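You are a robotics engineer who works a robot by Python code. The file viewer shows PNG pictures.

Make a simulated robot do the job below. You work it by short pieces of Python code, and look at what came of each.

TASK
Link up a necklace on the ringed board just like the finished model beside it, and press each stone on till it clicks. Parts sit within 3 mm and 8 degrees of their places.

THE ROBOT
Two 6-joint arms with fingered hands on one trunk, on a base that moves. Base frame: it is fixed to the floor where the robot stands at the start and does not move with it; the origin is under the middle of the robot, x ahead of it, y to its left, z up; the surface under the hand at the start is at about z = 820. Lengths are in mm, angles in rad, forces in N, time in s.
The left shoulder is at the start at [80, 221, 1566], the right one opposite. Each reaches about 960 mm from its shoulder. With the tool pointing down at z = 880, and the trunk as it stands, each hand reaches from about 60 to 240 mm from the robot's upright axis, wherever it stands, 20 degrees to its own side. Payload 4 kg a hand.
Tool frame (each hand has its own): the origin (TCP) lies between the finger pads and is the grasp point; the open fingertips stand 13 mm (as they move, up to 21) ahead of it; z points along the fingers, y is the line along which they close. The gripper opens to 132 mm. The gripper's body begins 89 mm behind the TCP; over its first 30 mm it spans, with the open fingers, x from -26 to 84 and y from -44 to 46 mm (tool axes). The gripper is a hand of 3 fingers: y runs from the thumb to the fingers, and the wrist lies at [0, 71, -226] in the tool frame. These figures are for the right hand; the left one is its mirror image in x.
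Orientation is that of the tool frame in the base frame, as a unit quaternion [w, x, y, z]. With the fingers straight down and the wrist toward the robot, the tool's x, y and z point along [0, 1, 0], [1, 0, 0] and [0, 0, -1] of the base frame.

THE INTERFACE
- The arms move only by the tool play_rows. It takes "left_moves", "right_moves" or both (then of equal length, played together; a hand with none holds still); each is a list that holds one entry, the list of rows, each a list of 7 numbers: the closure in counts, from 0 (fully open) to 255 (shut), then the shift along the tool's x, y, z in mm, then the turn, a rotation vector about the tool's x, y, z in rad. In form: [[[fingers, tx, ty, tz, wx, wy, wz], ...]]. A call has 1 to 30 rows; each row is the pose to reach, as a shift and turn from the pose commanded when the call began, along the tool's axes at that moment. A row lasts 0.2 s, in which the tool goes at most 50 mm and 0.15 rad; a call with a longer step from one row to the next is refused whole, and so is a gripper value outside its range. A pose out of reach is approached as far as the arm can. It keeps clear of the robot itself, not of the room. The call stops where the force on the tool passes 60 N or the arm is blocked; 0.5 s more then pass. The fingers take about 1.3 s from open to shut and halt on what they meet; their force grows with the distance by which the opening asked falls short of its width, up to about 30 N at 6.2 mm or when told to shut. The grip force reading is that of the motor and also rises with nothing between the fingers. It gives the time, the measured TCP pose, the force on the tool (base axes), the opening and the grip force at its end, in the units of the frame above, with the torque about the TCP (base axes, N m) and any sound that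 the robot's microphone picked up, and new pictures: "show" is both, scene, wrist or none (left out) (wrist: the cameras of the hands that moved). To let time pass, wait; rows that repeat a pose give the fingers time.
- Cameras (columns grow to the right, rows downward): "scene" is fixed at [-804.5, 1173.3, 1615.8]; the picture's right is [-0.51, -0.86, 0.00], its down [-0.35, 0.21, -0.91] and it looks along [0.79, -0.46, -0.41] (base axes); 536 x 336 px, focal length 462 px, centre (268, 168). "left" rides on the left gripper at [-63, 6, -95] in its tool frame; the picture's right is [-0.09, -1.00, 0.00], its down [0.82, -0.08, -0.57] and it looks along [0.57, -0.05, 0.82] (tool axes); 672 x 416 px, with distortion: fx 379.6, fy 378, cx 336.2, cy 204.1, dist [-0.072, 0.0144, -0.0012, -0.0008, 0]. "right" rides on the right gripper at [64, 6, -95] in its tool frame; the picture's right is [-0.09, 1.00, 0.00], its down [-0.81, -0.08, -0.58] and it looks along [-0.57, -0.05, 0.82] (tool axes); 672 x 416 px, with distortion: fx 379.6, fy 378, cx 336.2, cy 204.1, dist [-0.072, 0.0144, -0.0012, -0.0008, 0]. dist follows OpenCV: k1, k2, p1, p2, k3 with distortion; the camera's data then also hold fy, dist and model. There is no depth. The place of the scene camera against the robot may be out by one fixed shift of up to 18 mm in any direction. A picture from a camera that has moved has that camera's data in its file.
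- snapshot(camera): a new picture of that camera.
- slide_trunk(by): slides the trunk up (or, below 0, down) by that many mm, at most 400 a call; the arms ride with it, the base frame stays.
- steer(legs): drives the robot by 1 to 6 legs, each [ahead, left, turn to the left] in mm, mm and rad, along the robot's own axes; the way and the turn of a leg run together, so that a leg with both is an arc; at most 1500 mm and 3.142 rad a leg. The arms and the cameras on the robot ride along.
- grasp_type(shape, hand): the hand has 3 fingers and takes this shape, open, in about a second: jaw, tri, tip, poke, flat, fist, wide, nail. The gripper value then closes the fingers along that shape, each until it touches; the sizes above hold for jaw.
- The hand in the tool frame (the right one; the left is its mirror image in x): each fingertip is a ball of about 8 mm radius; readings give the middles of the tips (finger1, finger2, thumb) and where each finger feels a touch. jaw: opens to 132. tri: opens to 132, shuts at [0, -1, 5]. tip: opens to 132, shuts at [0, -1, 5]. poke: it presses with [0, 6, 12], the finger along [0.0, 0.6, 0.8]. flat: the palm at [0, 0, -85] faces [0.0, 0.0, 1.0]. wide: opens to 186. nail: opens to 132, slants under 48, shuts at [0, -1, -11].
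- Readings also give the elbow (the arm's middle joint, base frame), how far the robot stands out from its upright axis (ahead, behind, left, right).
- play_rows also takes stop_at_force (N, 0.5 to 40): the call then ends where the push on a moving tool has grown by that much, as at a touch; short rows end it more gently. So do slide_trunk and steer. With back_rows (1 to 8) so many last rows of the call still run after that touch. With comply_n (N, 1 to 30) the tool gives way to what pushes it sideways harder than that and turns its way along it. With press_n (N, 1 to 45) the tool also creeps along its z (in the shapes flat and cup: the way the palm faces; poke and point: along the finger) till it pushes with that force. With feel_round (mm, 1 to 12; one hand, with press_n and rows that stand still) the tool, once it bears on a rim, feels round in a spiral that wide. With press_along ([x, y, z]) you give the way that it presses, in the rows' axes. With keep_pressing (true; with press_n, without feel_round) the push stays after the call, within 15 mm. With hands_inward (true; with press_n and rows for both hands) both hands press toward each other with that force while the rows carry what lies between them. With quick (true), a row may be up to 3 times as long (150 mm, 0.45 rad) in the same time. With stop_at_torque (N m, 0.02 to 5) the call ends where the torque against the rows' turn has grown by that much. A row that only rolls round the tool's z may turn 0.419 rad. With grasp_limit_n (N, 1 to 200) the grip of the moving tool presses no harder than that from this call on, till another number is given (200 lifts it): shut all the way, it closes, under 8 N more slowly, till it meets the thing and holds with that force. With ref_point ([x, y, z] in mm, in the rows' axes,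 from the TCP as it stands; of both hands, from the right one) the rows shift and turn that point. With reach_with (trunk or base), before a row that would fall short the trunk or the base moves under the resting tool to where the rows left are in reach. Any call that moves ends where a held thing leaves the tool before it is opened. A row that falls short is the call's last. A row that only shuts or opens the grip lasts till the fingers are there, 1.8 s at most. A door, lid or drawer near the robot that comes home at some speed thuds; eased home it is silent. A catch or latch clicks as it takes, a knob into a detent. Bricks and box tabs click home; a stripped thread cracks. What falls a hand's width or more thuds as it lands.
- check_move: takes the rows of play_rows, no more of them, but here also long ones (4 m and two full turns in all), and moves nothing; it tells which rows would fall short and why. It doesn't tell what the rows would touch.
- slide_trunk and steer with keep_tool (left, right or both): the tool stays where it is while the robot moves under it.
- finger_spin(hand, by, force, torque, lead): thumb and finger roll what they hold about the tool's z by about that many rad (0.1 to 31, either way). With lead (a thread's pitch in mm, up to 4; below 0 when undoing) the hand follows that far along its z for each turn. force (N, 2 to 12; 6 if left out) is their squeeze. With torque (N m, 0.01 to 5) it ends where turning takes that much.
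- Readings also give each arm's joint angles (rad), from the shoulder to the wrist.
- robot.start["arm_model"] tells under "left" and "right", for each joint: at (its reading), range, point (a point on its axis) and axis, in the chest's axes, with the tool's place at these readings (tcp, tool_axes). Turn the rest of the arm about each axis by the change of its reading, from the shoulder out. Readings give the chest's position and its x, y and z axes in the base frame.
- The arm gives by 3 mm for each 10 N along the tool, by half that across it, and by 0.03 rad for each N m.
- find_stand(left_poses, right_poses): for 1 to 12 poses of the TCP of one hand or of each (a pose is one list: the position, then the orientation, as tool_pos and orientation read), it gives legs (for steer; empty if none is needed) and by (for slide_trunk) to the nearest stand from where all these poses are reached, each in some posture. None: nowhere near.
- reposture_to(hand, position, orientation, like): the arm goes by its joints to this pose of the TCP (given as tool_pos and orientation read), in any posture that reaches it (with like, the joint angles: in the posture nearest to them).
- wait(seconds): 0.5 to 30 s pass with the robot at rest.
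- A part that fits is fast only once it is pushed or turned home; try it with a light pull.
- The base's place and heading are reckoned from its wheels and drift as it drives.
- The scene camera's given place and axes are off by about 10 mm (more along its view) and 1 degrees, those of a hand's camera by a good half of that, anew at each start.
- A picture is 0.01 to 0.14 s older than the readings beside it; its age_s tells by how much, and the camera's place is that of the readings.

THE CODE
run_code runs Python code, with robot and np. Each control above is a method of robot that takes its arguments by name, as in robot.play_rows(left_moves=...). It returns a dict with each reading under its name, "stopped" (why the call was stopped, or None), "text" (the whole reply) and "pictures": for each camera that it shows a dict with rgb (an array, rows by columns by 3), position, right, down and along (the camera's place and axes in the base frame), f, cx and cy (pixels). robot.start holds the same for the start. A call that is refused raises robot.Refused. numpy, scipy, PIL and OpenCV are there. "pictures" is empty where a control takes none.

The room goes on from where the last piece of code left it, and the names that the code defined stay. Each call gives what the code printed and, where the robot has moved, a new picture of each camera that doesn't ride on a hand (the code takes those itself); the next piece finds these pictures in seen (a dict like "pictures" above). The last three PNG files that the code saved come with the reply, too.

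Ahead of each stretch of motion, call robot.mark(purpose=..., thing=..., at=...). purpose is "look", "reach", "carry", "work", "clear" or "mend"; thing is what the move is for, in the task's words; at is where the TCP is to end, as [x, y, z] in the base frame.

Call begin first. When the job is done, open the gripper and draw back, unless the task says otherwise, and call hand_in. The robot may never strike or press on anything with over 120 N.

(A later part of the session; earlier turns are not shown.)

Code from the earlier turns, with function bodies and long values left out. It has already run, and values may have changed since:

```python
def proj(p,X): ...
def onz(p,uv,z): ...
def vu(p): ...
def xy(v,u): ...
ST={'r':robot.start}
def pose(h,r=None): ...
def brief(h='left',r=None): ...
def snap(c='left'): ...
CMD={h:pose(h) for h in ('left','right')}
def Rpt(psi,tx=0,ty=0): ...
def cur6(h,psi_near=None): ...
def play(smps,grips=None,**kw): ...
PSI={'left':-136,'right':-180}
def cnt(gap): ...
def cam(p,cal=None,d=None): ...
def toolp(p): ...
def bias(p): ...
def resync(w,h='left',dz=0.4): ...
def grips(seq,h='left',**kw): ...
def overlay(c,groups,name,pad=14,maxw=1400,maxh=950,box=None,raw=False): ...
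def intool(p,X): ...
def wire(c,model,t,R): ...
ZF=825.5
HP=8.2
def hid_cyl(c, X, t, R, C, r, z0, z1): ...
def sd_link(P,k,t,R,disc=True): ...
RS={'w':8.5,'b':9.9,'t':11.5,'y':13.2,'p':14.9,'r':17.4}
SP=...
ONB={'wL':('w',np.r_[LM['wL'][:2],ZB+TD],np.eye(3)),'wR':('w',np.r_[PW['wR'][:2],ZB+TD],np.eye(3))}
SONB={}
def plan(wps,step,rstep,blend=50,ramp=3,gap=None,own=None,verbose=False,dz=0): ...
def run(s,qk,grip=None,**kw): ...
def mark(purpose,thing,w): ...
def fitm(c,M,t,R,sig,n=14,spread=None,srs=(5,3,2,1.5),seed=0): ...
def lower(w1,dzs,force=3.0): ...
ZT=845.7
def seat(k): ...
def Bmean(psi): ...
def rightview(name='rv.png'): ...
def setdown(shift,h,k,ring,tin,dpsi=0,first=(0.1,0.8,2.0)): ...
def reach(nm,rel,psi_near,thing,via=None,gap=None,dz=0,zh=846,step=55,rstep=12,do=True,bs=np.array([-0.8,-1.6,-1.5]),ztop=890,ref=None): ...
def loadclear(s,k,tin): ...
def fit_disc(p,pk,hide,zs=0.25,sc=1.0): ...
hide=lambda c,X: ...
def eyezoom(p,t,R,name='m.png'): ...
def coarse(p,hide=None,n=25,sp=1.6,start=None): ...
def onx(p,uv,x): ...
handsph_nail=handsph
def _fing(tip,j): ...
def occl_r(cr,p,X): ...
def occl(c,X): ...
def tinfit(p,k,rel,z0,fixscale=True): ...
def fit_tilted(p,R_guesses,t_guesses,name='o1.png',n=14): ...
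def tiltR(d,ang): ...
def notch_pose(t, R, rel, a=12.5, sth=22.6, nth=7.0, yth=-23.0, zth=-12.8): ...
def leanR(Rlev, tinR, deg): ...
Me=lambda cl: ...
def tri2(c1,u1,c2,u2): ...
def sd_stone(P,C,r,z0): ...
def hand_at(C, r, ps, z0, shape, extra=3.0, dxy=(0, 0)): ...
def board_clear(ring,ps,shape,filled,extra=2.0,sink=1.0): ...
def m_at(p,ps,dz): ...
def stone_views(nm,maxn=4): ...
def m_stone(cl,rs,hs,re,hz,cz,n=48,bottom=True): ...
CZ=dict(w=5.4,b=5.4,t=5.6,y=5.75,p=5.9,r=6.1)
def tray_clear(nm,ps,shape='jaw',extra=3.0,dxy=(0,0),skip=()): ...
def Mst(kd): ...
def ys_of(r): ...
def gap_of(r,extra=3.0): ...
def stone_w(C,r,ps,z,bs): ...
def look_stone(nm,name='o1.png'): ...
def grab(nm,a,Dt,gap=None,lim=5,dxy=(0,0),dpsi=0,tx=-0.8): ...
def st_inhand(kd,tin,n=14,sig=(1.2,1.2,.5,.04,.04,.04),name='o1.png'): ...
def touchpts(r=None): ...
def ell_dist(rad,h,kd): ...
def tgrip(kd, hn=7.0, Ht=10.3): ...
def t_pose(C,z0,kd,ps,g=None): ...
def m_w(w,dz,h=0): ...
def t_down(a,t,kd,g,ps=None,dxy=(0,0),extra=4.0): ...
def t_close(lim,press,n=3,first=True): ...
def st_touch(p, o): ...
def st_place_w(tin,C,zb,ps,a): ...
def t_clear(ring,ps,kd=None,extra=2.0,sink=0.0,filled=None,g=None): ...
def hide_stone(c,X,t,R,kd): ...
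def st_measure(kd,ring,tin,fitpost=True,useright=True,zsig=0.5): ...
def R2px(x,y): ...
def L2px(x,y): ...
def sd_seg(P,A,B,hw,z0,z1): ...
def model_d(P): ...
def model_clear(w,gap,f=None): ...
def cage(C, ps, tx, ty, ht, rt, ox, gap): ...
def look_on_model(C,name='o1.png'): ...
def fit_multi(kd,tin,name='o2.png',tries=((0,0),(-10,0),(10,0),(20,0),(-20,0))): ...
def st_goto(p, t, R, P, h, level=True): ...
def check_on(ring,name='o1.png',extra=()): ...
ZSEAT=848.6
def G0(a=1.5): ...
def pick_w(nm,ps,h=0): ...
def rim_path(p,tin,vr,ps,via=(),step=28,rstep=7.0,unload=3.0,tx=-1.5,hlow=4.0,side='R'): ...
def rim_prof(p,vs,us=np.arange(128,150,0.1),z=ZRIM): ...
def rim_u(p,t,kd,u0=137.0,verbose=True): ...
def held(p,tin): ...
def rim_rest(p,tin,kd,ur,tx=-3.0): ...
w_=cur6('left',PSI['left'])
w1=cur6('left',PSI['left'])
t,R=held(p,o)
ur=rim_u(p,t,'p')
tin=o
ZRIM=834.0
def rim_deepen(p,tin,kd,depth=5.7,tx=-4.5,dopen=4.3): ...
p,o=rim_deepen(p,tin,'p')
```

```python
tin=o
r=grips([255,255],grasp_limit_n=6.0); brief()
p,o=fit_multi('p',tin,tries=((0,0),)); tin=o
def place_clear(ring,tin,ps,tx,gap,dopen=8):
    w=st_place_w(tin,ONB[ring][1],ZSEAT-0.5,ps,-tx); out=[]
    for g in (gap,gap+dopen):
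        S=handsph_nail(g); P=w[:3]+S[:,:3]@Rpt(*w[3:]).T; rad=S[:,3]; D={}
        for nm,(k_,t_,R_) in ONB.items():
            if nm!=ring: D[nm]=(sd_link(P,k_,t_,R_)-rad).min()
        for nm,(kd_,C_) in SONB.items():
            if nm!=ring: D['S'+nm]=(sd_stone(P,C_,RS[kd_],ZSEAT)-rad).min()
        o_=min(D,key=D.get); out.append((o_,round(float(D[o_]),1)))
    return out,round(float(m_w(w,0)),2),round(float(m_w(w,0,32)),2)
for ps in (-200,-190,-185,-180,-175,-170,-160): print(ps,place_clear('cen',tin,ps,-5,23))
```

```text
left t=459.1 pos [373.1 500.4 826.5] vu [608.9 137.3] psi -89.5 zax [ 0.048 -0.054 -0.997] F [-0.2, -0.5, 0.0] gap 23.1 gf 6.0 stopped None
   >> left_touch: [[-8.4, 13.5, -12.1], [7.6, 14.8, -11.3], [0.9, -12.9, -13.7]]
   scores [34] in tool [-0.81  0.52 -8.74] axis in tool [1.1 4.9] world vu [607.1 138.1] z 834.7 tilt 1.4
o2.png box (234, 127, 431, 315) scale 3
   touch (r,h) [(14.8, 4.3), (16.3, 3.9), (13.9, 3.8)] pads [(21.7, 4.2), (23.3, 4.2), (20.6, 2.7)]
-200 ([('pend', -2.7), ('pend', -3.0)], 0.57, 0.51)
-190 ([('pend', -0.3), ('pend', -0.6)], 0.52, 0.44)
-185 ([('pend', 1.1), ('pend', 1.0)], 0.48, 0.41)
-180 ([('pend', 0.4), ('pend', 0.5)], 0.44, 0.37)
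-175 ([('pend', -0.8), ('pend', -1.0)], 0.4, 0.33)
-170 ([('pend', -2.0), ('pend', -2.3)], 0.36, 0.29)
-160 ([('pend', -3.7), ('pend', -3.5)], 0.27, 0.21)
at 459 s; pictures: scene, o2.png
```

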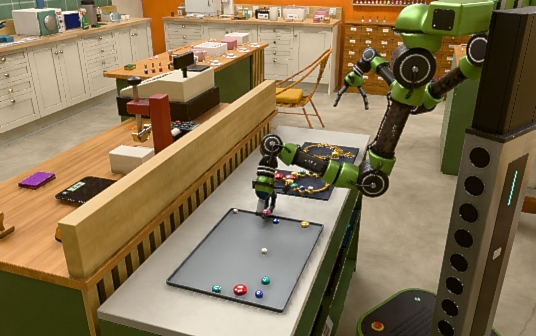

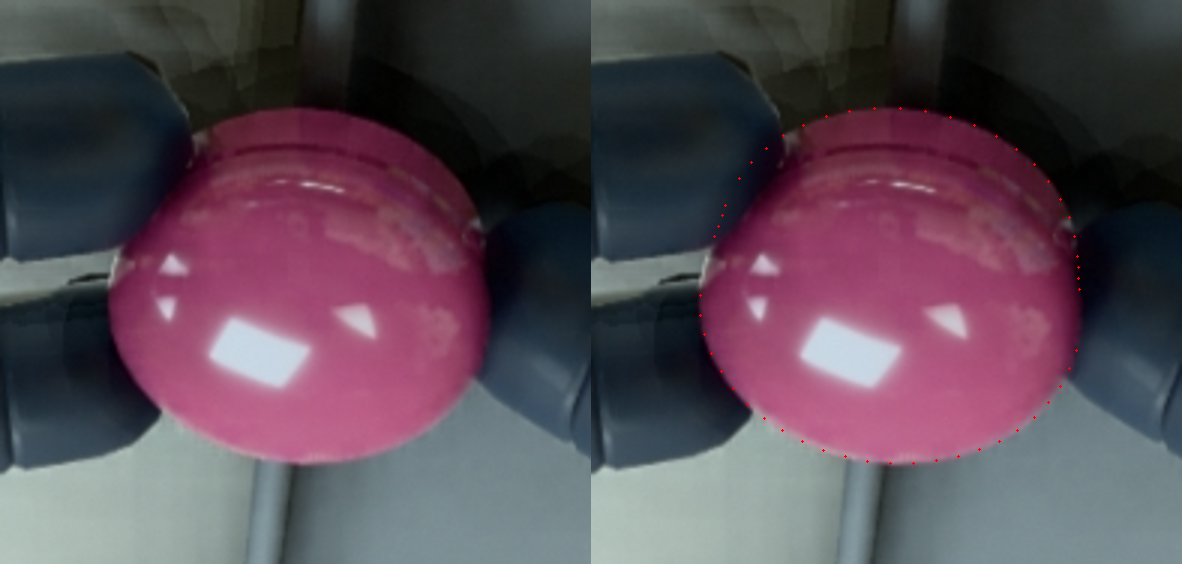

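```python
def carry_plan(p,tin,ring,ps,tx,step=40,rstep=7.0,hh=26):
    w0=cur6('left',PSI['left']); zb=bias(p)[0]
    wh=st_place_w(tin,ONB[ring][1],ZT+HP+hh,ps,-tx); wh[:3]-=np.r_[0.5*zb[:2]+0.5*Bmean(ps)[:2],zb[2]]
    wa=w0.copy(); wa[2]+=22; v0,u0=vu(w0); vh,uh=vu(wh); f_=(u0-20)/(u0-uh); wb=w0+(wh-w0)*f_; wb[2]=wh[2]+4
    wc=w0+(wh-w0)*0.85; wc[2]=wh[2]+4; wc[3]=w0[3]+(ps-w0[3])*0.9
    s,m,qk=plan([wa,wb,wc,wh],step,rstep,blend=30,ramp=3)
    print('   ',[(round(vu(w)[1]),round(w[2]),round(w[3])) for w in s],'model clearance',min(model_clear(w+np.r_[zb,0,0,0],25)[0] for w in s)); return s,qk,wh
s,qk,wh=carry_plan(p,tin,'cen',-183,-5)
mark('carry','pink stone',wh); run(s,qk)
p,t,R,o,P2=st_measure('p','cen',tin); st_touch(p,o)
```

```text
rows 19 margin 0.11 max step 39 mm 0.113 rad
    [(137, 832, -90), (130, 849, -91), (97, 860, -96), (60, 869, -102), (22, 876, -108), (-16, 878, -114), (-54, 878, -121), (-93, 878, -127), (-131, 878, -134), (-169, 878, -140), (-208, 878, -147), (-246, 878, -153), (-284, 878, -160), (-323, 878, -166), (-361, 878, -172), (-399, 876, -177), (-434, 875, -181), (-453, 874, -183), (-457, 874, -183)] model clearance 23.2
left t=463.6 pos [665.2 -33.6 870.5] vu [ 483.3 -458.3] psi -182.5 zax [-0.066 -0.048 -0.997] F [-0.1, 0.1, 0.3] gap 22.5 gf 6.4 stopped None
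   >> left_touch: [[-7.2, 13.8, -12.3], [7.8, 15.2, -11.3], [0.9, -12.9, -13.7]]
   score 34 of 52   pose vu [ 483.15 -457.73] z 879.40 dir -133.70 pitch(up+) -1.9 roll(left up+) -1.4
   in tool [-0.72  0.29 -8.7 ] axis in tool (deg) [2.2 4.9] px [334.  231.5]
   coarse score 70 of 86 true-read [-0.51  0.32] -0.47
   joint: inliers [(39, 39), (76, 86), (20, 20), (29, 33)] tip res [] d [-0.01  0.03  0.13] din [-0.02 -0.03 -0.03] [-0.  -0.1 -0. ] scale -0.0011
   pose vu [ 482.69 -457.29] z 879.17 dir -133.64 pitch(up+) -1.9 roll(left up+) -1.5
   post refit moves [-0.59 -0.14] score 43 of 67 post - ring [ 0.42 -0.76]
   stone - post [ 5.25 -1.83] bottom over tip 25.27 over seat 31.47 bias [ 3.49 -1.41] -3.44
o1.png box (226, 77, 442, 300) scale 3
o2.png box (np.int64(306), np.int64(228), np.int64(386), np.int64(300)) scale 6
   touch (r,h) [(14.8, 4.4), (16.9, 4.2), (13.6, 3.9)] pads [(22.0, 4.0), (23.4, 4.4), (20.4, 2.8)]
at 464 s; pictures: scene, o1.png, o2.png
```

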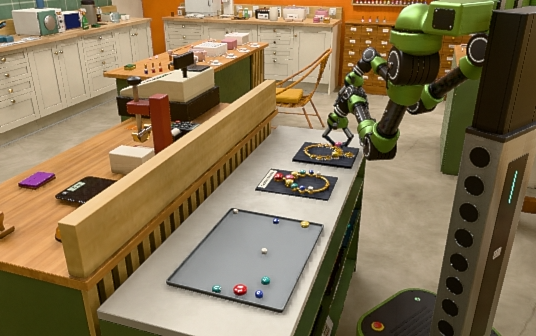

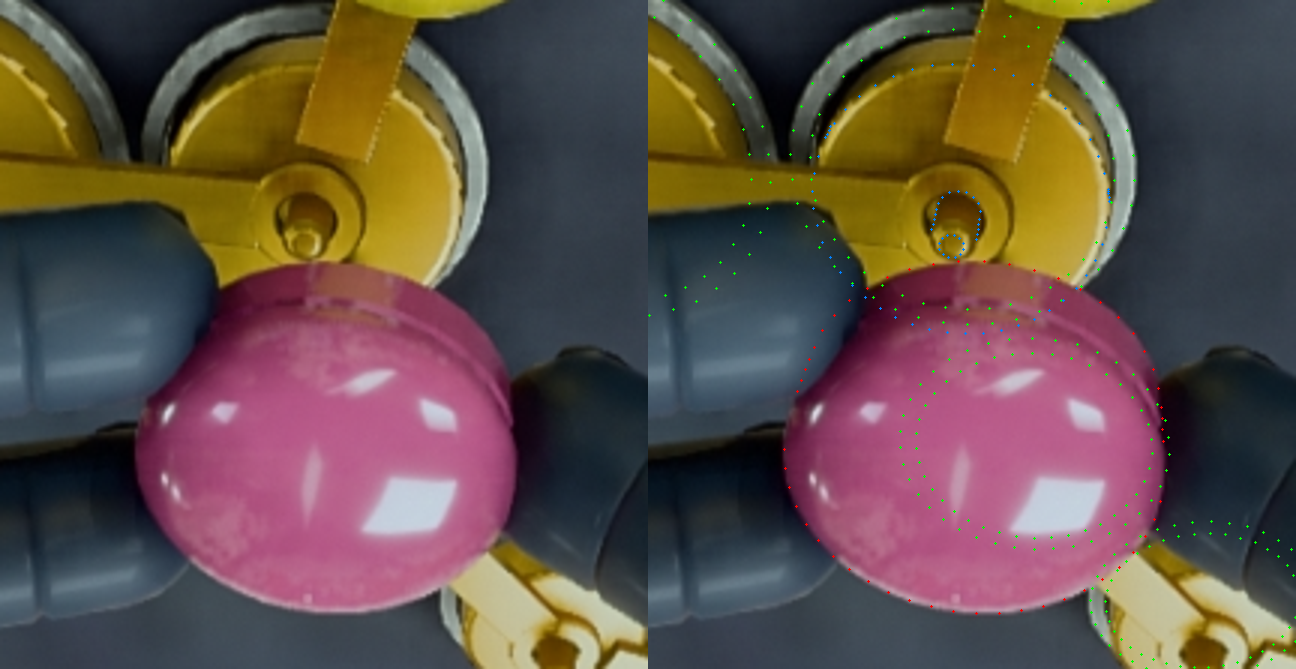

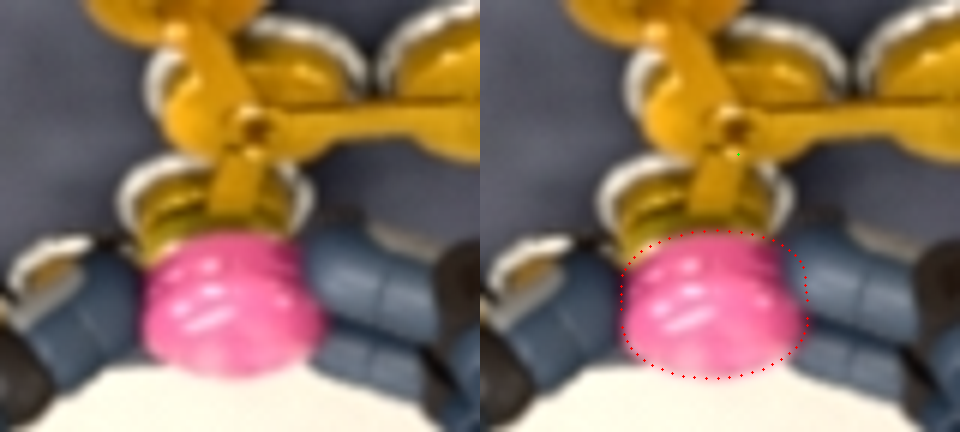

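```python
def st_near(p,t,R,o,P2,kd,ring,thing,h=2.8):
    ONB[ring]=(ONB[ring][0],P2*0.7+ONB[ring][1]*0.3,ONB[ring][2]); w1=st_goto(p,t,R,ONB[ring][1],h,level=False); w0=cur6('left',PSI['left'])
    s=np.array([w0+(w1-w0)*f_ for f_ in (0.15,0.45,0.75,0.93,1)]); s[:,:2]=[w0[:2]+(w1-w0)[:2]*f_ for f_ in (0.3,0.7,0.95,1,1)]
    mark('carry',thing,w1-[0,0,9,0,0,0]); run(s,False); return st_measure(kd,ring,o,fitpost=False)
p,t,R,o,P2=st_near(p,t,R,o,P2,'p','cen','pink stone')
```

```text
left t=465.6 pos [659.5 -33.5 848.6] vu [ 479.  -454.5] psi -182.4 zax [-0.066 -0.048 -0.997] F [-0.4, -0.6, -0.8] gap 22.5 gf 5.5 stopped None
   >> left_touch: [[-7.7, 13.5, -11.8], [7.8, 14.6, -11.3], [0.5, -12.2, -13.2]]
   score 35 of 53   pose vu [ 479.14 -454.09] z 857.15 dir -133.64 pitch(up+) -1.6 roll(left up+) -1.5
   in tool [-0.83  0.05 -8.85] axis in tool (deg) [2.1 4.6] px [335.2 231.5]
   coarse score 102 of 129 true-read [-1.12  0.38] -0.58
   joint: inliers [(38, 39), (113, 123), (23, 23), (33, 37)] tip res [] d [-0.01 -0.01 -0.01] din [-0.02  0.   -0.04] [-0.2  0.1 -0. ] scale -0.0022
   pose vu [ 478.01 -453.55] z 856.77 dir -133.63 pitch(up+) -1.5 roll(left up+) -1.6
   stone - post [0.38 1.87] bottom over tip 2.87 over seat 9.07 bias [3.65 0.3 ] -3.59
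o1.png box (226, 122, 443, 301) scale 3
o2.png box (np.int64(308), np.int64(219), np.int64(388), np.int64(291)) scale 6
at 466 s; pictures: scene, o1.png, o2.png
```

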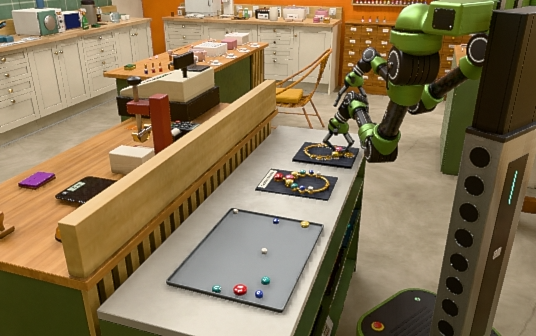

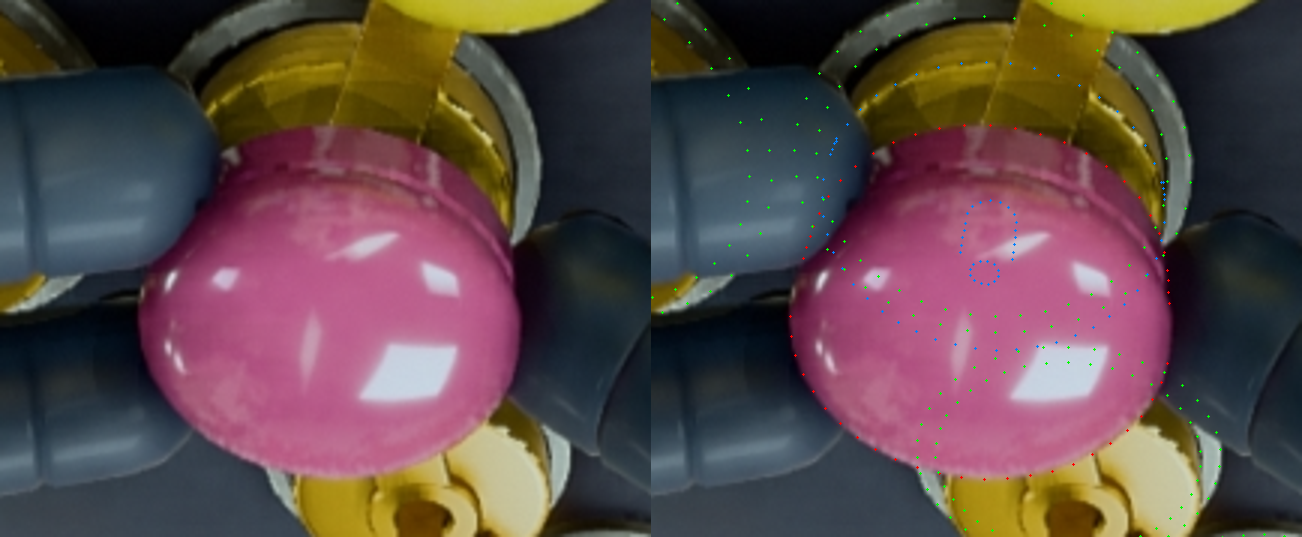

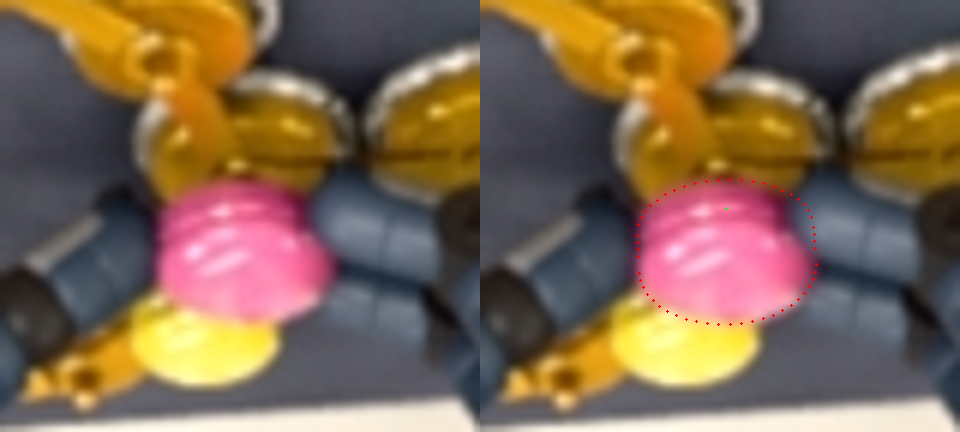

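```python
def heard(r=None): return [l for l in (r or ST['r'])['text'].split('\n') if l.startswith('heard')]
def st_press(p,t,R,o,kd,ring,thing,gain=0.75):
    P=ONB[ring][1]; h=t[2]-ZT-HP; w1=cur6('left',PSI['left']); w1[:2]+=gain*(P-t)[:2]; mark('work',thing,w1-[0,0,h+9,0,0,0])
    lower(w1,np.r_[0.3,np.arange(max(h-1.4,1.0),h+5.6,1.1)],force=3.0); snapd=bool(heard())
    p,t,R,o,P2=st_measure(kd,ring,o,fitpost=False,useright=False)
    if t[2]-ZT-HP>-2.2: print('NOT IN'); return p,t,R,o,False
    if not snapd:
        w1=cur6('left',PSI['left']); w1[:2]+=0.4*(P-t)[:2]; d=max(t[2]-ZSEAT,0)+3.2
        lower(w1,np.linspace(0,d,6)[1:].tolist()+[d],force=8.0); snapd=bool(heard())
        p,t,R,o,P2=st_measure(kd,ring,o,fitpost=False,useright=False)
    return p,t,R,o,snapd
p,t,R,o,ok=st_press(p,t,R,o,'p','cen','pink stone'); print(ok); st_touch(p,o)
```

```text
left t=467.4 pos [659.9 -35.4 840.8] vu [ 478.1 -456.2] psi -182.4 zax [-0.066 -0.048 -0.997] F [0.1, -0.2, 2.0] gap 22.5 gf 6.6 stopped None
   >> left_touch: [[-7.7, 13.0, -10.7], [8.2, 15.2, -10.7], [2.4, -14.2, -12.9]]
   score 36 of 53   pose vu [ 477.73 -456.16] z 850.33 dir -133.66 pitch(up+) -1.3 roll(left up+) -1.3
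   in tool [-0.83  0.05 -9.01] axis in tool (deg) [1.7 4.5] px [335.2 231.9]
   coarse score 111 of 147 true-read [-0.01  0.72] -0.67
   joint: inliers [(38, 39), (124, 142), (21, 23), (0, 0)] tip res [] d [-0.01 -0.02  0.01] din [-0.01 -0.01 -0.02] [ 0. -0.  0.] scale 0.0000
   pose vu [ 477.71 -455.44] z 849.68 dir -133.76 pitch(up+) -1.4 roll(left up+) -1.3
   stone - post [ 0.09 -0.01] bottom over tip -4.22 over seat 1.98 bias [ 3.63 -0.05] -2.59
o1.png box (226, 128, 445, 301) scale 3
left t=468.9 pos [659.5 -36.6 840.4] vu [ 477.  -456.9] psi -182.5 zax [-0.065 -0.051 -0.997] F [-2.6, -0.7, 8.3] gap 23.9 gf 6.6 stopped None
   >> left_touch: [[-8.2, 13.1, -7.8], [6.4, 15.0, -9.2], [0.8, -13.1, -12.7]]
   score 36 of 53   pose vu [ 477.61 -456.43] z 849.58 dir -133.70 pitch(up+) -0.8 roll(left up+) -1.9
   in tool [-0.54  0.33 -9.62] axis in tool (deg) [1.8 3.8] px [334.3 234.4]
   coarse score 116 of 150 true-read [-0.17  0.89] -0.67
   joint: inliers [(41, 42), (126, 146), (24, 24), (0, 0)] tip res [] d [-0.03 -0.02  0.01] din [-0.06  0.02 -0.08] [-0.2 -0.1 -0. ] scale -0.0000
   pose vu [ 477.4  -455.47] z 849.01 dir -133.76 pitch(up+) -0.8 roll(left up+) -2.0
   stone - post [-0.22 -0.04] bottom over tip -4.89 over seat 1.31 bias [3.61 0.14] 0.33
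o1.png box (225, 131, 445, 304) scale 3
False
   touch (r,h) [(14.9, -1.3), (16.2, 0.7), (13.7, 2.2)] pads [(21.8, 3.0), (22.8, 3.9), (20.6, 2.5)]
at 469 s; pictures: scene, o1.png
```

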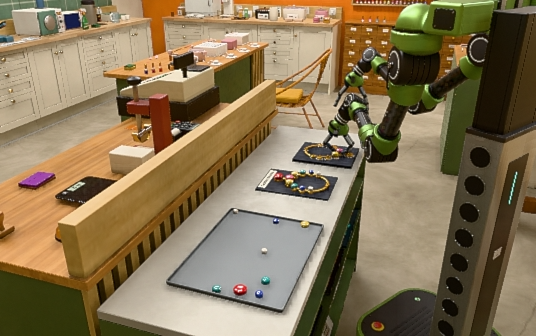

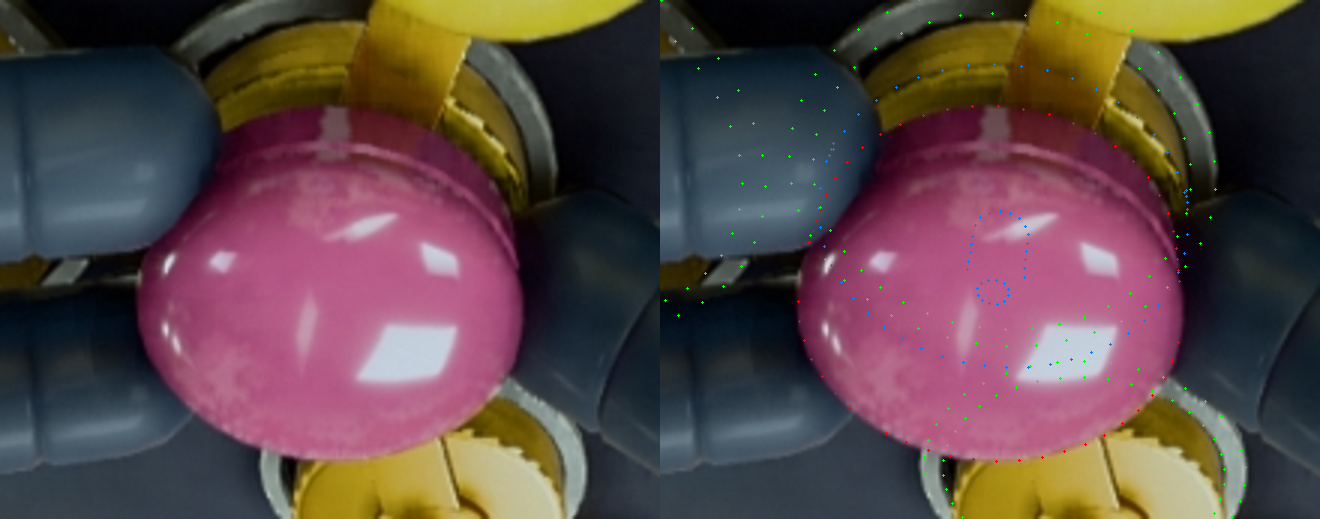

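```python
w1=cur6('left',PSI['left']); s=np.array([w1]*5); s[:,2]-=[0.3,0.9,1.5,2.1,2.1]; zb=pose('left')[0][2]-CMD['left'][0][2]
r=play({'left':s},{'left':255},stop_at_force=8.0,grasp_limit_n=10.0); resync(w1,dz=-zb); brief()
p,t,R,o,P2=st_measure('p','cen',o,fitpost=False,useright=False); st_touch(p,o)
```

```text
left t=470.1 pos [660.1 -35.4 838.5] vu [ 478.3 -456.4] psi -182.3 zax [-0.065 -0.053 -0.996] F [-1.6, 0.6, 12.2] gap 24.3 gf 9.9 stopped None
   >> left_touch: [[-8.7, 12.1, -8.1], [7.1, 14.7, -9.4], [0.3, -13.1, -13.6]]
   score 36 of 53   pose vu [ 478.09 -455.91] z 849.24 dir -133.57 pitch(up+) -0.4 roll(left up+) -2.2
   in tool [ -0.52   0.51 -10.22] axis in tool (deg) [1.7 3.4] px [333.7 236. ]
   coarse score 106 of 139 true-read [-1.09  0.43] -0.16
   joint: inliers [(41, 43), (118, 136), (24, 24), (0, 0)] tip res [] d [ 0.01 -0.04 -0.09] din [-0.06  0.01 -0.07] [-0.  -0.1 -0. ] scale -0.0000
   pose vu [ 476.96 -455.46] z 849.06 dir -133.60 pitch(up+) -0.5 roll(left up+) -2.2
   stone - post [-0.67 -0.04] bottom over tip -4.84 over seat 1.36 bias [3.29 0.15] 1.88
o1.png box (224, 133, 446, 305) scale 3
   touch (r,h) [(14.2, -1.8), (16.1, 0.2), (13.8, 2.5)] pads [(21.3, 2.5), (21.2, 3.4), (19.7, 1.6)]
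at 470 s; pictures: scene, o1.png
```

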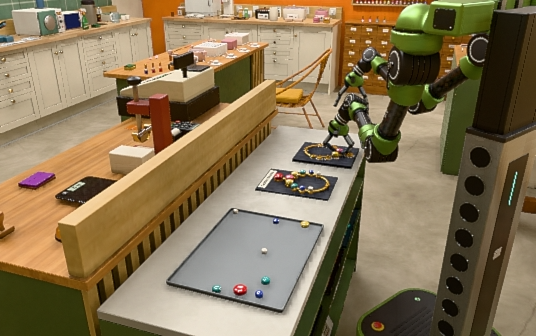

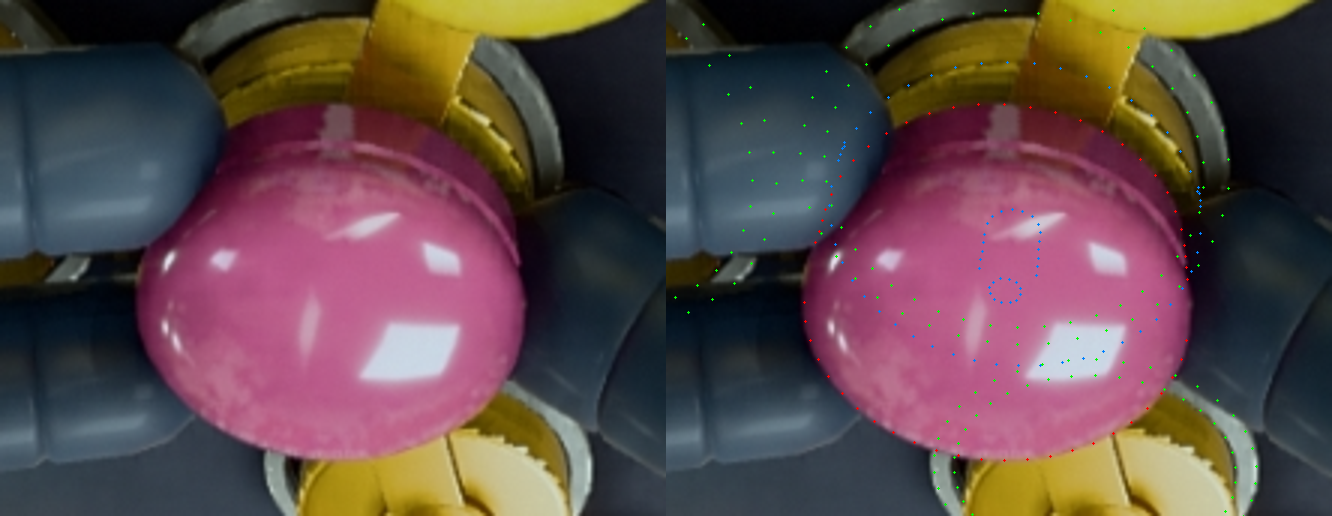

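```python
print(CZ)
def top_press(p,t,kd,thing,force=18.0,dopen=7):
    w0=cur6('left',PSI['left']); tp,tR=toolp(p); F=max(ST['r']['left_force'][2],0); un=0.38*F      # give of the arm
    g=ST['r']['left_finger_gap']; ztop=t[2]+8.25+CZ[kd]*np.sqrt(1-(7.0/RS[kd])**2); R1=Rpt(w0[3],-1.5)
    tgt=np.r_[t[:2],ztop+3.5]-R1@[0,-0.3,-3.3]; w1=w0.copy(); w1[4]=-1.5; w1[:3]+=tgt-tp+[0,0,un]
    wu=w0.copy(); wu[2]+=un*0.9
    def mix(f_,fx): w=wu+(w1-wu)*fx; w[2]=wu[2]+(w1[2]-wu[2])*f_; return w
    s=np.array([wu,wu,mix(.15,0),mix(.55,.3),mix(.9,.8),w1,w1,w1]); mark('reach',thing,w1-[0,0,4,0,0,0])
    play({'left':s},{'left':[255,cnt(g+dopen),cnt(g+dopen),cnt(g+dopen),cnt(g+dopen),cnt(g+dopen),255,255]},grasp_limit_n=10.0); brief(); return w1
w1=top_press(p,t,'p','pink stone')
pp=snap('left'); print(ST['r']['left_fingertips'])
ks=coarse(pp,lambda c,X,p_:hide_stone(c,X,t,np.eye(3),'p'),n=12); c=cam(pp); t2,R2=fitm(c,Mst('p'),t,np.eye(3),sig=(.7,.7,.6,.03,.03,.001),n=10); print(intool(pp,t2+[0,0,8.25+CZ['p']]))
overlay(c,[wire(c,Mst('p'),t2,R2)],'o1.png',box=(200,60,470,330),raw=True);
```

```text
{'w': 5.4, 'b': 5.4, 't': 5.6, 'y': 5.75, 'p': 5.9, 'r': 6.1}
left t=474.0 pos [658.5 -34.7 862.3] vu [ 477.5 -454.8] psi -182.9 zax [-0.019 -0.015 -1.   ] F [0.0, -0.4, 0.1] gap 0.0 gf 10.1 stopped None
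[[-12.3, 4.5, -12.5], [12.1, 4.0, -12.1], [0.7, -2.3, -13.5]]
   coarse score 65 of 90 true-read [-0.2   0.61] -0.96
   score 17 of 53   pose vu [ 477.64 -455.58] z 849.26 dir -40.59 pitch(up+) -0.3 roll(left up+) -0.2
[ 0.65719675 -1.0185882  -2.01994843]
o1.png box (200, 60, 470, 330) scale 2
at 474 s; pictures: scene, o1.png
```

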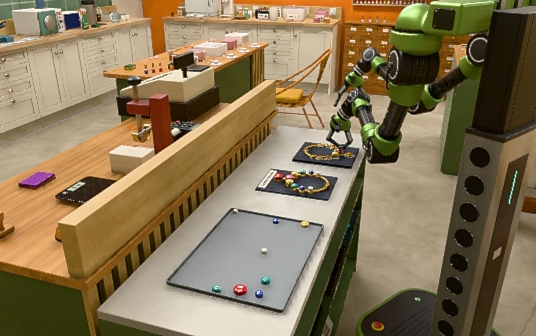

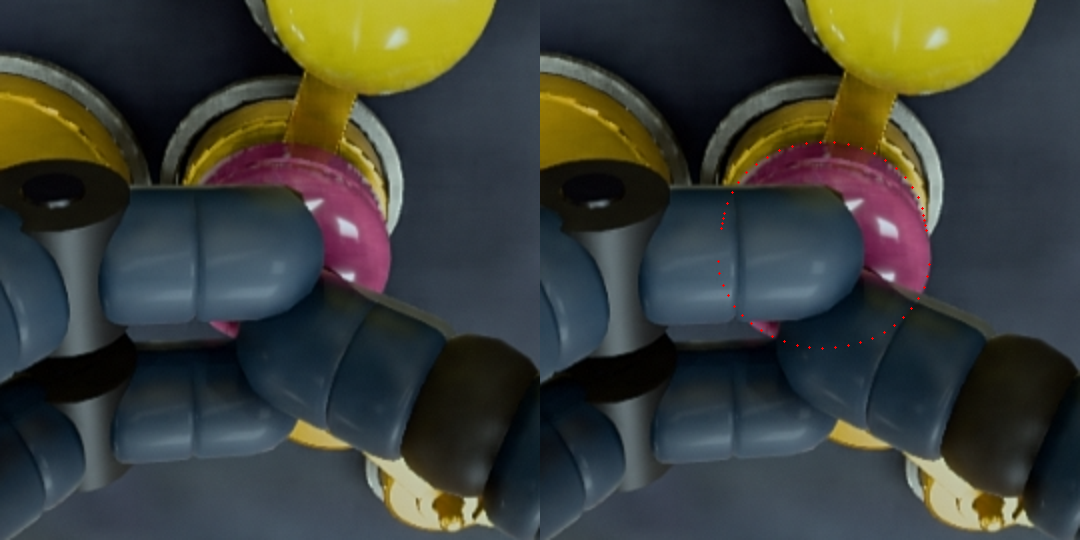

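```python
w1=cur6('left',PSI['left']); w1[:3]+=Rpt(*w1[3:])@[0.4,-0.8,0]
mark('work','pink stone',w1-[0,0,8,0,0,0])
r=lower(w1,np.array([1.5,3,4.2,5.4,6.6,7.8,8.6,8.6]),force=16.0); print(heard(),r['left_moment'],r.get('left_mean force'))
pp=snap('left'); ks=coarse(pp,lambda c,X,p_:hide_stone(c,X,t,np.eye(3),'p'),n=12); c=cam(pp); t2,R2=fitm(c,Mst('p'),t,np.eye(3),sig=(.5,.5,.8,.02,.02,.001),n=10)
overlay(c,[wire(c,Mst('p'),t2,R2)],'o1.png',box=(200,60,470,330),raw=True);
```

```text
left t=475.7 pos [660.8 -34.9 857. ] vu [ 479.1 -456.4] psi -182.8 zax [-0.016 -0.014 -1.   ] F [-0.8, 1.3, 6.5] gap 0.0 gf 10.2 stopped None
   >> left_touch: [-, -, [-0.4, 1.2, -8.4]]
   >> heard: snap
['heard: snap'] [-0.01, 0.01, 0.03] None
   coarse score 73 of 91 true-read [-0.86  2.09] -1.26
   score 17 of 53   pose vu [ 477.31 -455.05] z 848.72 dir -40.59 pitch(up+) -0.1 roll(left up+) -0.3
o1.png box (200, 60, 470, 330) scale 2
at 476 s; pictures: scene, o1.png
```

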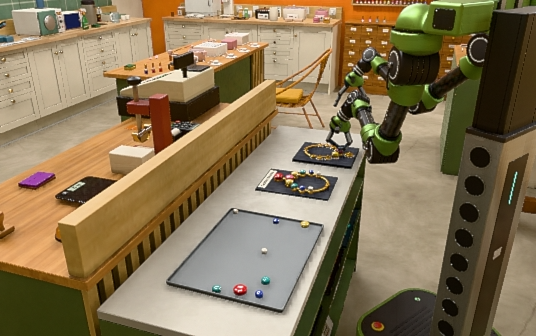

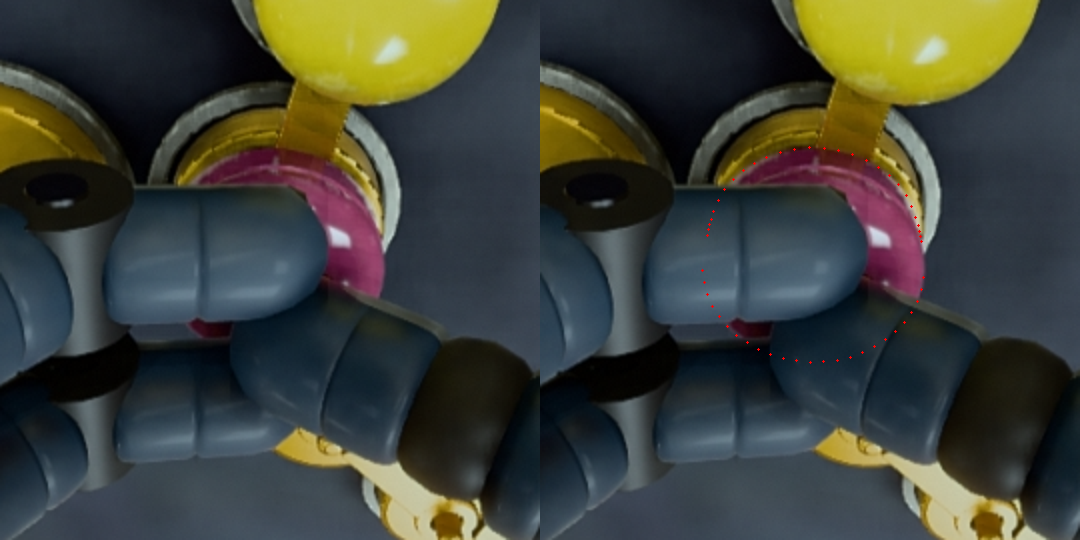

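```python
def rise_off(thing,gap,h=24):
    w1=cur6('left',PSI['left']); s=np.array([w1]*4); s[:,2]+=np.array([0.2,0.55,0.88,1])*h; mark('clear',thing,s[-1])
    play({'left':s},{'left':[255,255,cnt(gap),cnt(gap)]}); brief()
rise_off('pink stone',27,h=28)
p=check_on('cen',extra=('yL',))
for ps in (-110,-100,-90,-80,-70): print(ps,round(m_w(pick_w('t1',ps),0),2),round(m_w(pick_w('t1',ps,32),0),2),tray_clear('t1',ps,'nail')[1:])
```

```text
left t=477.0 pos [660.6 -36.  881.7] vu [ 478.2 -457.1] psi -182.9 zax [-0.019 -0.015 -1.   ] F [1.1, 0.0, -0.4] gap 26.5 gf 0.0 stopped None
   coarse score 101 of 130 true-read [-0.4   1.06] -0.29
   score 47 of 53   pose vu [ 477.39 -455.27] z 848.64 dir -40.59 pitch(up+) -0.0 roll(left up+) -0.3
   cen stone - ring [ 0.4 -0.6] z 848.6 if seated [ 0.4 -0.7]
   score 26 of 46   pose vu [ 487.36 -416.61] z 848.61 dir -40.59 pitch(up+) -0.2 roll(left up+) -0.1
   yL stone - ring [-0.  -0.4] z 848.6 if seated [ 0.  -0.5]
o1.png box (136, 0, 536, 330) scale 2
-110 0.12 0.11 (np.float64(12.230924025831879), 'b2')
-100 0.32 0.29 (np.float64(8.267978082022676), 'b2')
-90 0.37 0.37 (np.float64(5.969103112908638), 'b2')
-80 0.39 0.39 (np.float64(5.686473633519917), 'b2')
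-70 0.4 0.4 (np.float64(7.4977114821939566), 'b2')
at 477 s; pictures: scene, o1.png
```

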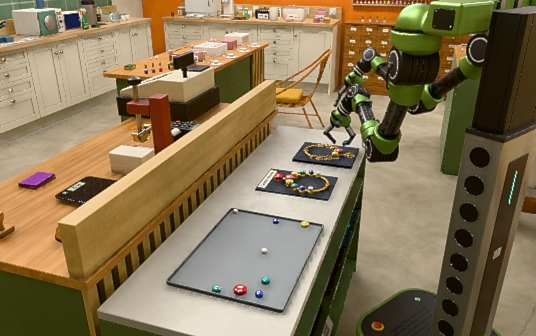

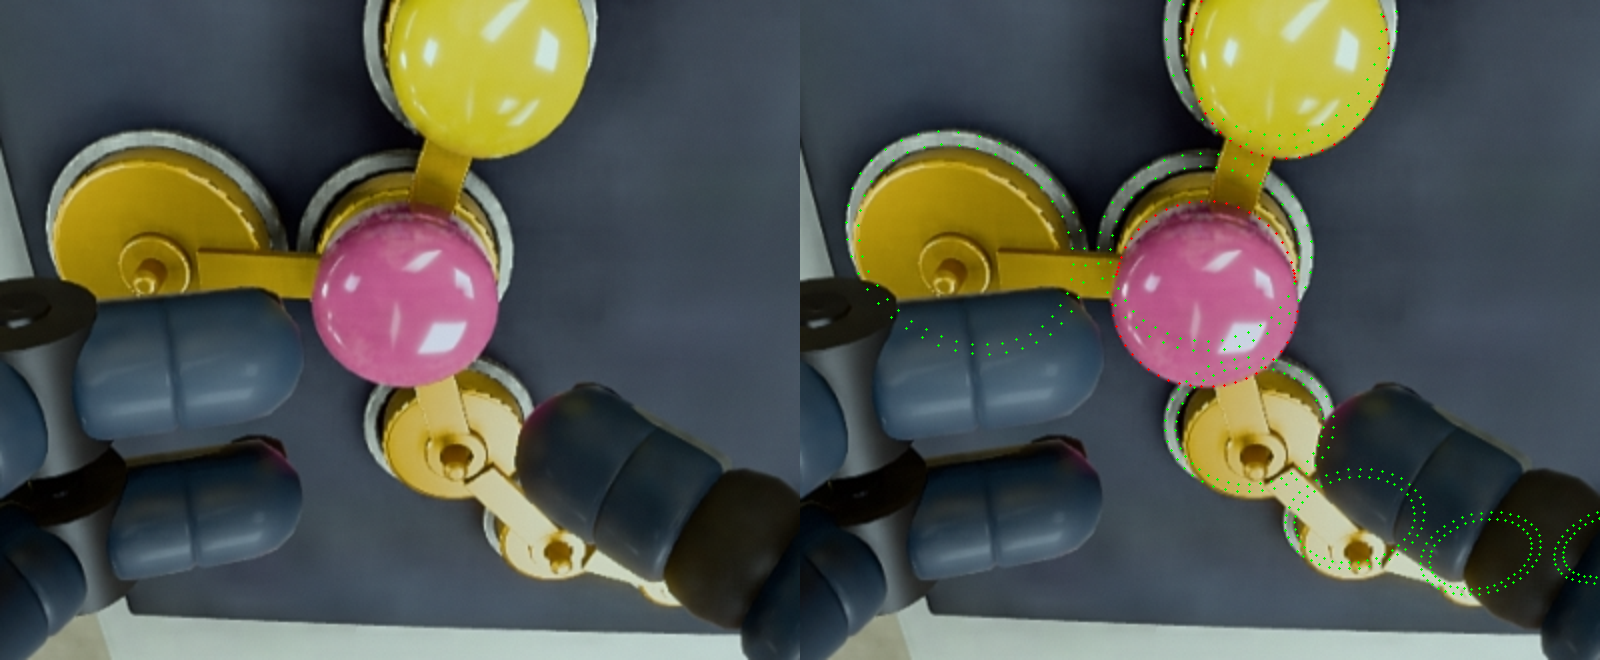

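```python
def Bpos(w): v_,u_=vu(w); return xy(-0.0058*(u_-180),0.3+0.005*(v_-550))
def go_look(nm,ps,thing,gap,via=None,step=46,rstep=8.0,go=True,dxy=(0,0),zc=892):
    w0=cur6('left',PSI['left']); zb=pose('left')[0][2]-w0[2]; wl=pick_w(nm,ps,32); wl[:2]+=xy(*dxy)-Bpos(wl); wl[2]-=zb*0.5-0.5
    wa=w0+(wl-w0)*0.13; wa[2]=max(zc,w0[2]); wb=w0+(wl-w0)*0.84; wb[2]=zc-4; wb[3]=w0[3]+(wl[3]-w0[3])*0.88
    s,m,qk=plan([wa]+(via or [])+[wb,wl],step,rstep,blend=80,ramp=3); print('   ',qk,[(round(vu(w)[1]),round(w[2]),round(w[3])) for w in s[::2]])
    if not go: return s,qk
    assert m>0.04; mark('reach',thing,pick_w(nm,ps)); run(s,qk,grip=cnt(gap)); return look_stone(nm)
a,t,Dt=go_look('t1',-95,'teal stone',26)
```

```text
rows 24 margin 0.19 max step 44 mm 0.077 rad
    False [(-452, 885, -183), (-390, 889, -177), (-302, 891, -168), (-213, 891, -159), (-125, 891, -150), (-36, 890, -141), (52, 890, -133), (140, 889, -124), (229, 889, -115), (317, 885, -106), (404, 871, -100), (465, 858, -95)]
left t=482.9 pos [ 68.  676.2 853.7] vu [491.6 469.3] psi -94.7 zax [ 0.02  -0.017 -1.   ] F [0.4, 0.2, 0.7] gap 25.0 gf 0.1 stopped None
   score 39 of 53   pose vu [491.58 470.23] z 825.24 dir -40.59 pitch(up+) 0.0 roll(left up+) -0.0
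   stone vu [491.5 470.2] in tool [ 2.00e-02 -1.27e+00  2.83e+01] bias [-1.   0.6] -3.5 [0.4  0.09 0.36]
o1.png box (0, 0, 672, 416) scale 2
at 483 s; pictures: scene, o1.png
```

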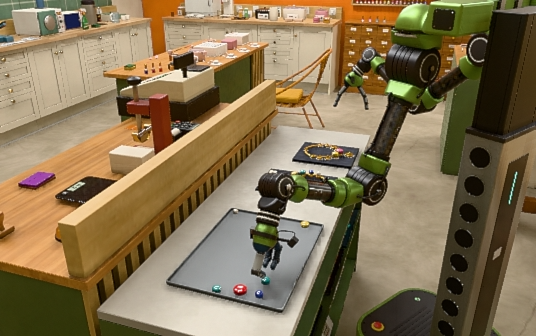

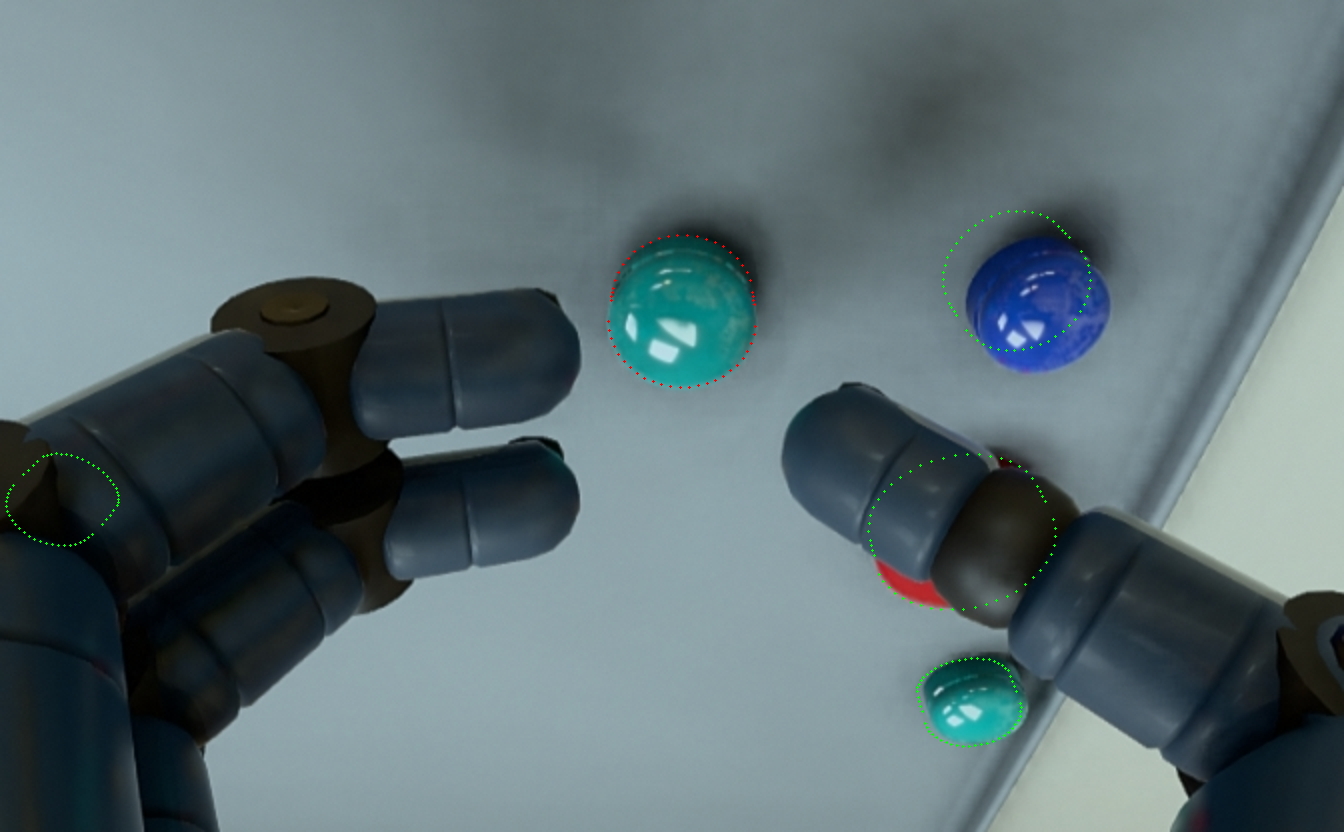

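```python
def refit(a,nm,guess=None):
    c=cam(a); g=np.r_[SP[nm],ZF] if guess is None else onz(c,np.array([guess],float),ZF+8)[0]-[0,0,8]
    t_,R_=fitm(c,Mst(nm[0]),g,np.eye(3),sig=(3,3,.05,.001,.001,.001),n=16); SP[nm]=t_[:2].copy(); print('   ',nm,vu(t_).round(1))
refit(a,'b2',(519,153)); refit(a,'t2',(488,351)); print(tray_clear('t1',-95,'nail')[1:])
def pick(a,t,nm,dxy=(0,0),ps=None):
    t_down(a,t,nm[0],G0(),dxy=dxy,ps=ps); t_close(3,3); t_close(4.5,10,n=4,first=False)
    p=snap('left'); tp,tR=toolp(p); return fit_multi(nm[0],(intool(p,np.r_[SP[nm],ZF]),tR.T),tries=((0,0),))
p,o=pick(a,t,'t1')
```

```text
score 41 of 54   pose vu [488.81 527.77] z 825.49 dir -40.59 pitch(up+) -0.0 roll(left up+) -0.0
    b2 [488.8 527.8]
   score 38 of 55   pose vu [599.35 544.92] z 825.50 dir -40.59 pitch(up+) -0.0 roll(left up+) -0.0
    t2 [599.3 544.9]
(np.float64(7.631790421943197), 'b2')
left t=485.9 pos [ 68.3 675.8 823.7] vu [491.6 468.8] psi -94.7 zax [ 0.02  -0.017 -1.   ] F [-0.6, 0.1, 1.1] gap 26.3 gf 0.1 stopped stopped in row 12 (left hand): the force on the tool changed by as much as was asked; the commanded pose now lies on the row's line, as far along as the tool got
   >> left_touch: [-, -, [-3.9, -21.2, -1.6]]
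left t=487.4 pos [ 68.5 675.9 823.6] vu [491.8 468.7] psi -94.7 zax [ 0.02  -0.017 -1.   ] F [-0.6, 0.3, 1.8] gap 16.7 gf 2.9 stopped None
   >> left_touch: [[-7.3, 11.1, -9.8], [6.4, 10.8, -6.8], [0.4, -12.4, -6.7]]
[[-12.4, 16.0, -10.6], [11.8, 15.8, -11.3], [0.0, -18.4, -11.7]] [-0.25, -0.03, 2.26]
left t=488.5 pos [ 67.1 677.3 823.1] vu [491.6 470.7] psi -94.6 zax [ 0.016 -0.012 -1.   ] F [-0.8, -0.6, 9.5] gap 16.8 gf 4.2 stopped None
   >> left_touch: [[-6.5, 11.3, -9.5], [6.8, 11.5, -5.8], [-0.4, -12.8, -5.4]]
[[-12.1, 15.1, -11.1], [11.5, 16.9, -11.2], [-0.3, -16.7, -13.5]] [-0.91, 0.27, 6.82]
   scores [28] in tool [-0.72  0.79 -2.95] axis in tool [4.  0.9] world vu [490.4 469.9] z 825.9 tilt 3.6
o2.png box (252, 129, 415, 291) scale 3
   touch (r,h) [(12.1, 6.3), (12.9, 3.5), (13.6, 2.3)] pads [(18.5, 7.6), (19.8, 9.3), (17.6, 10.3)]
at 489 s; pictures: scene, o2.png
```

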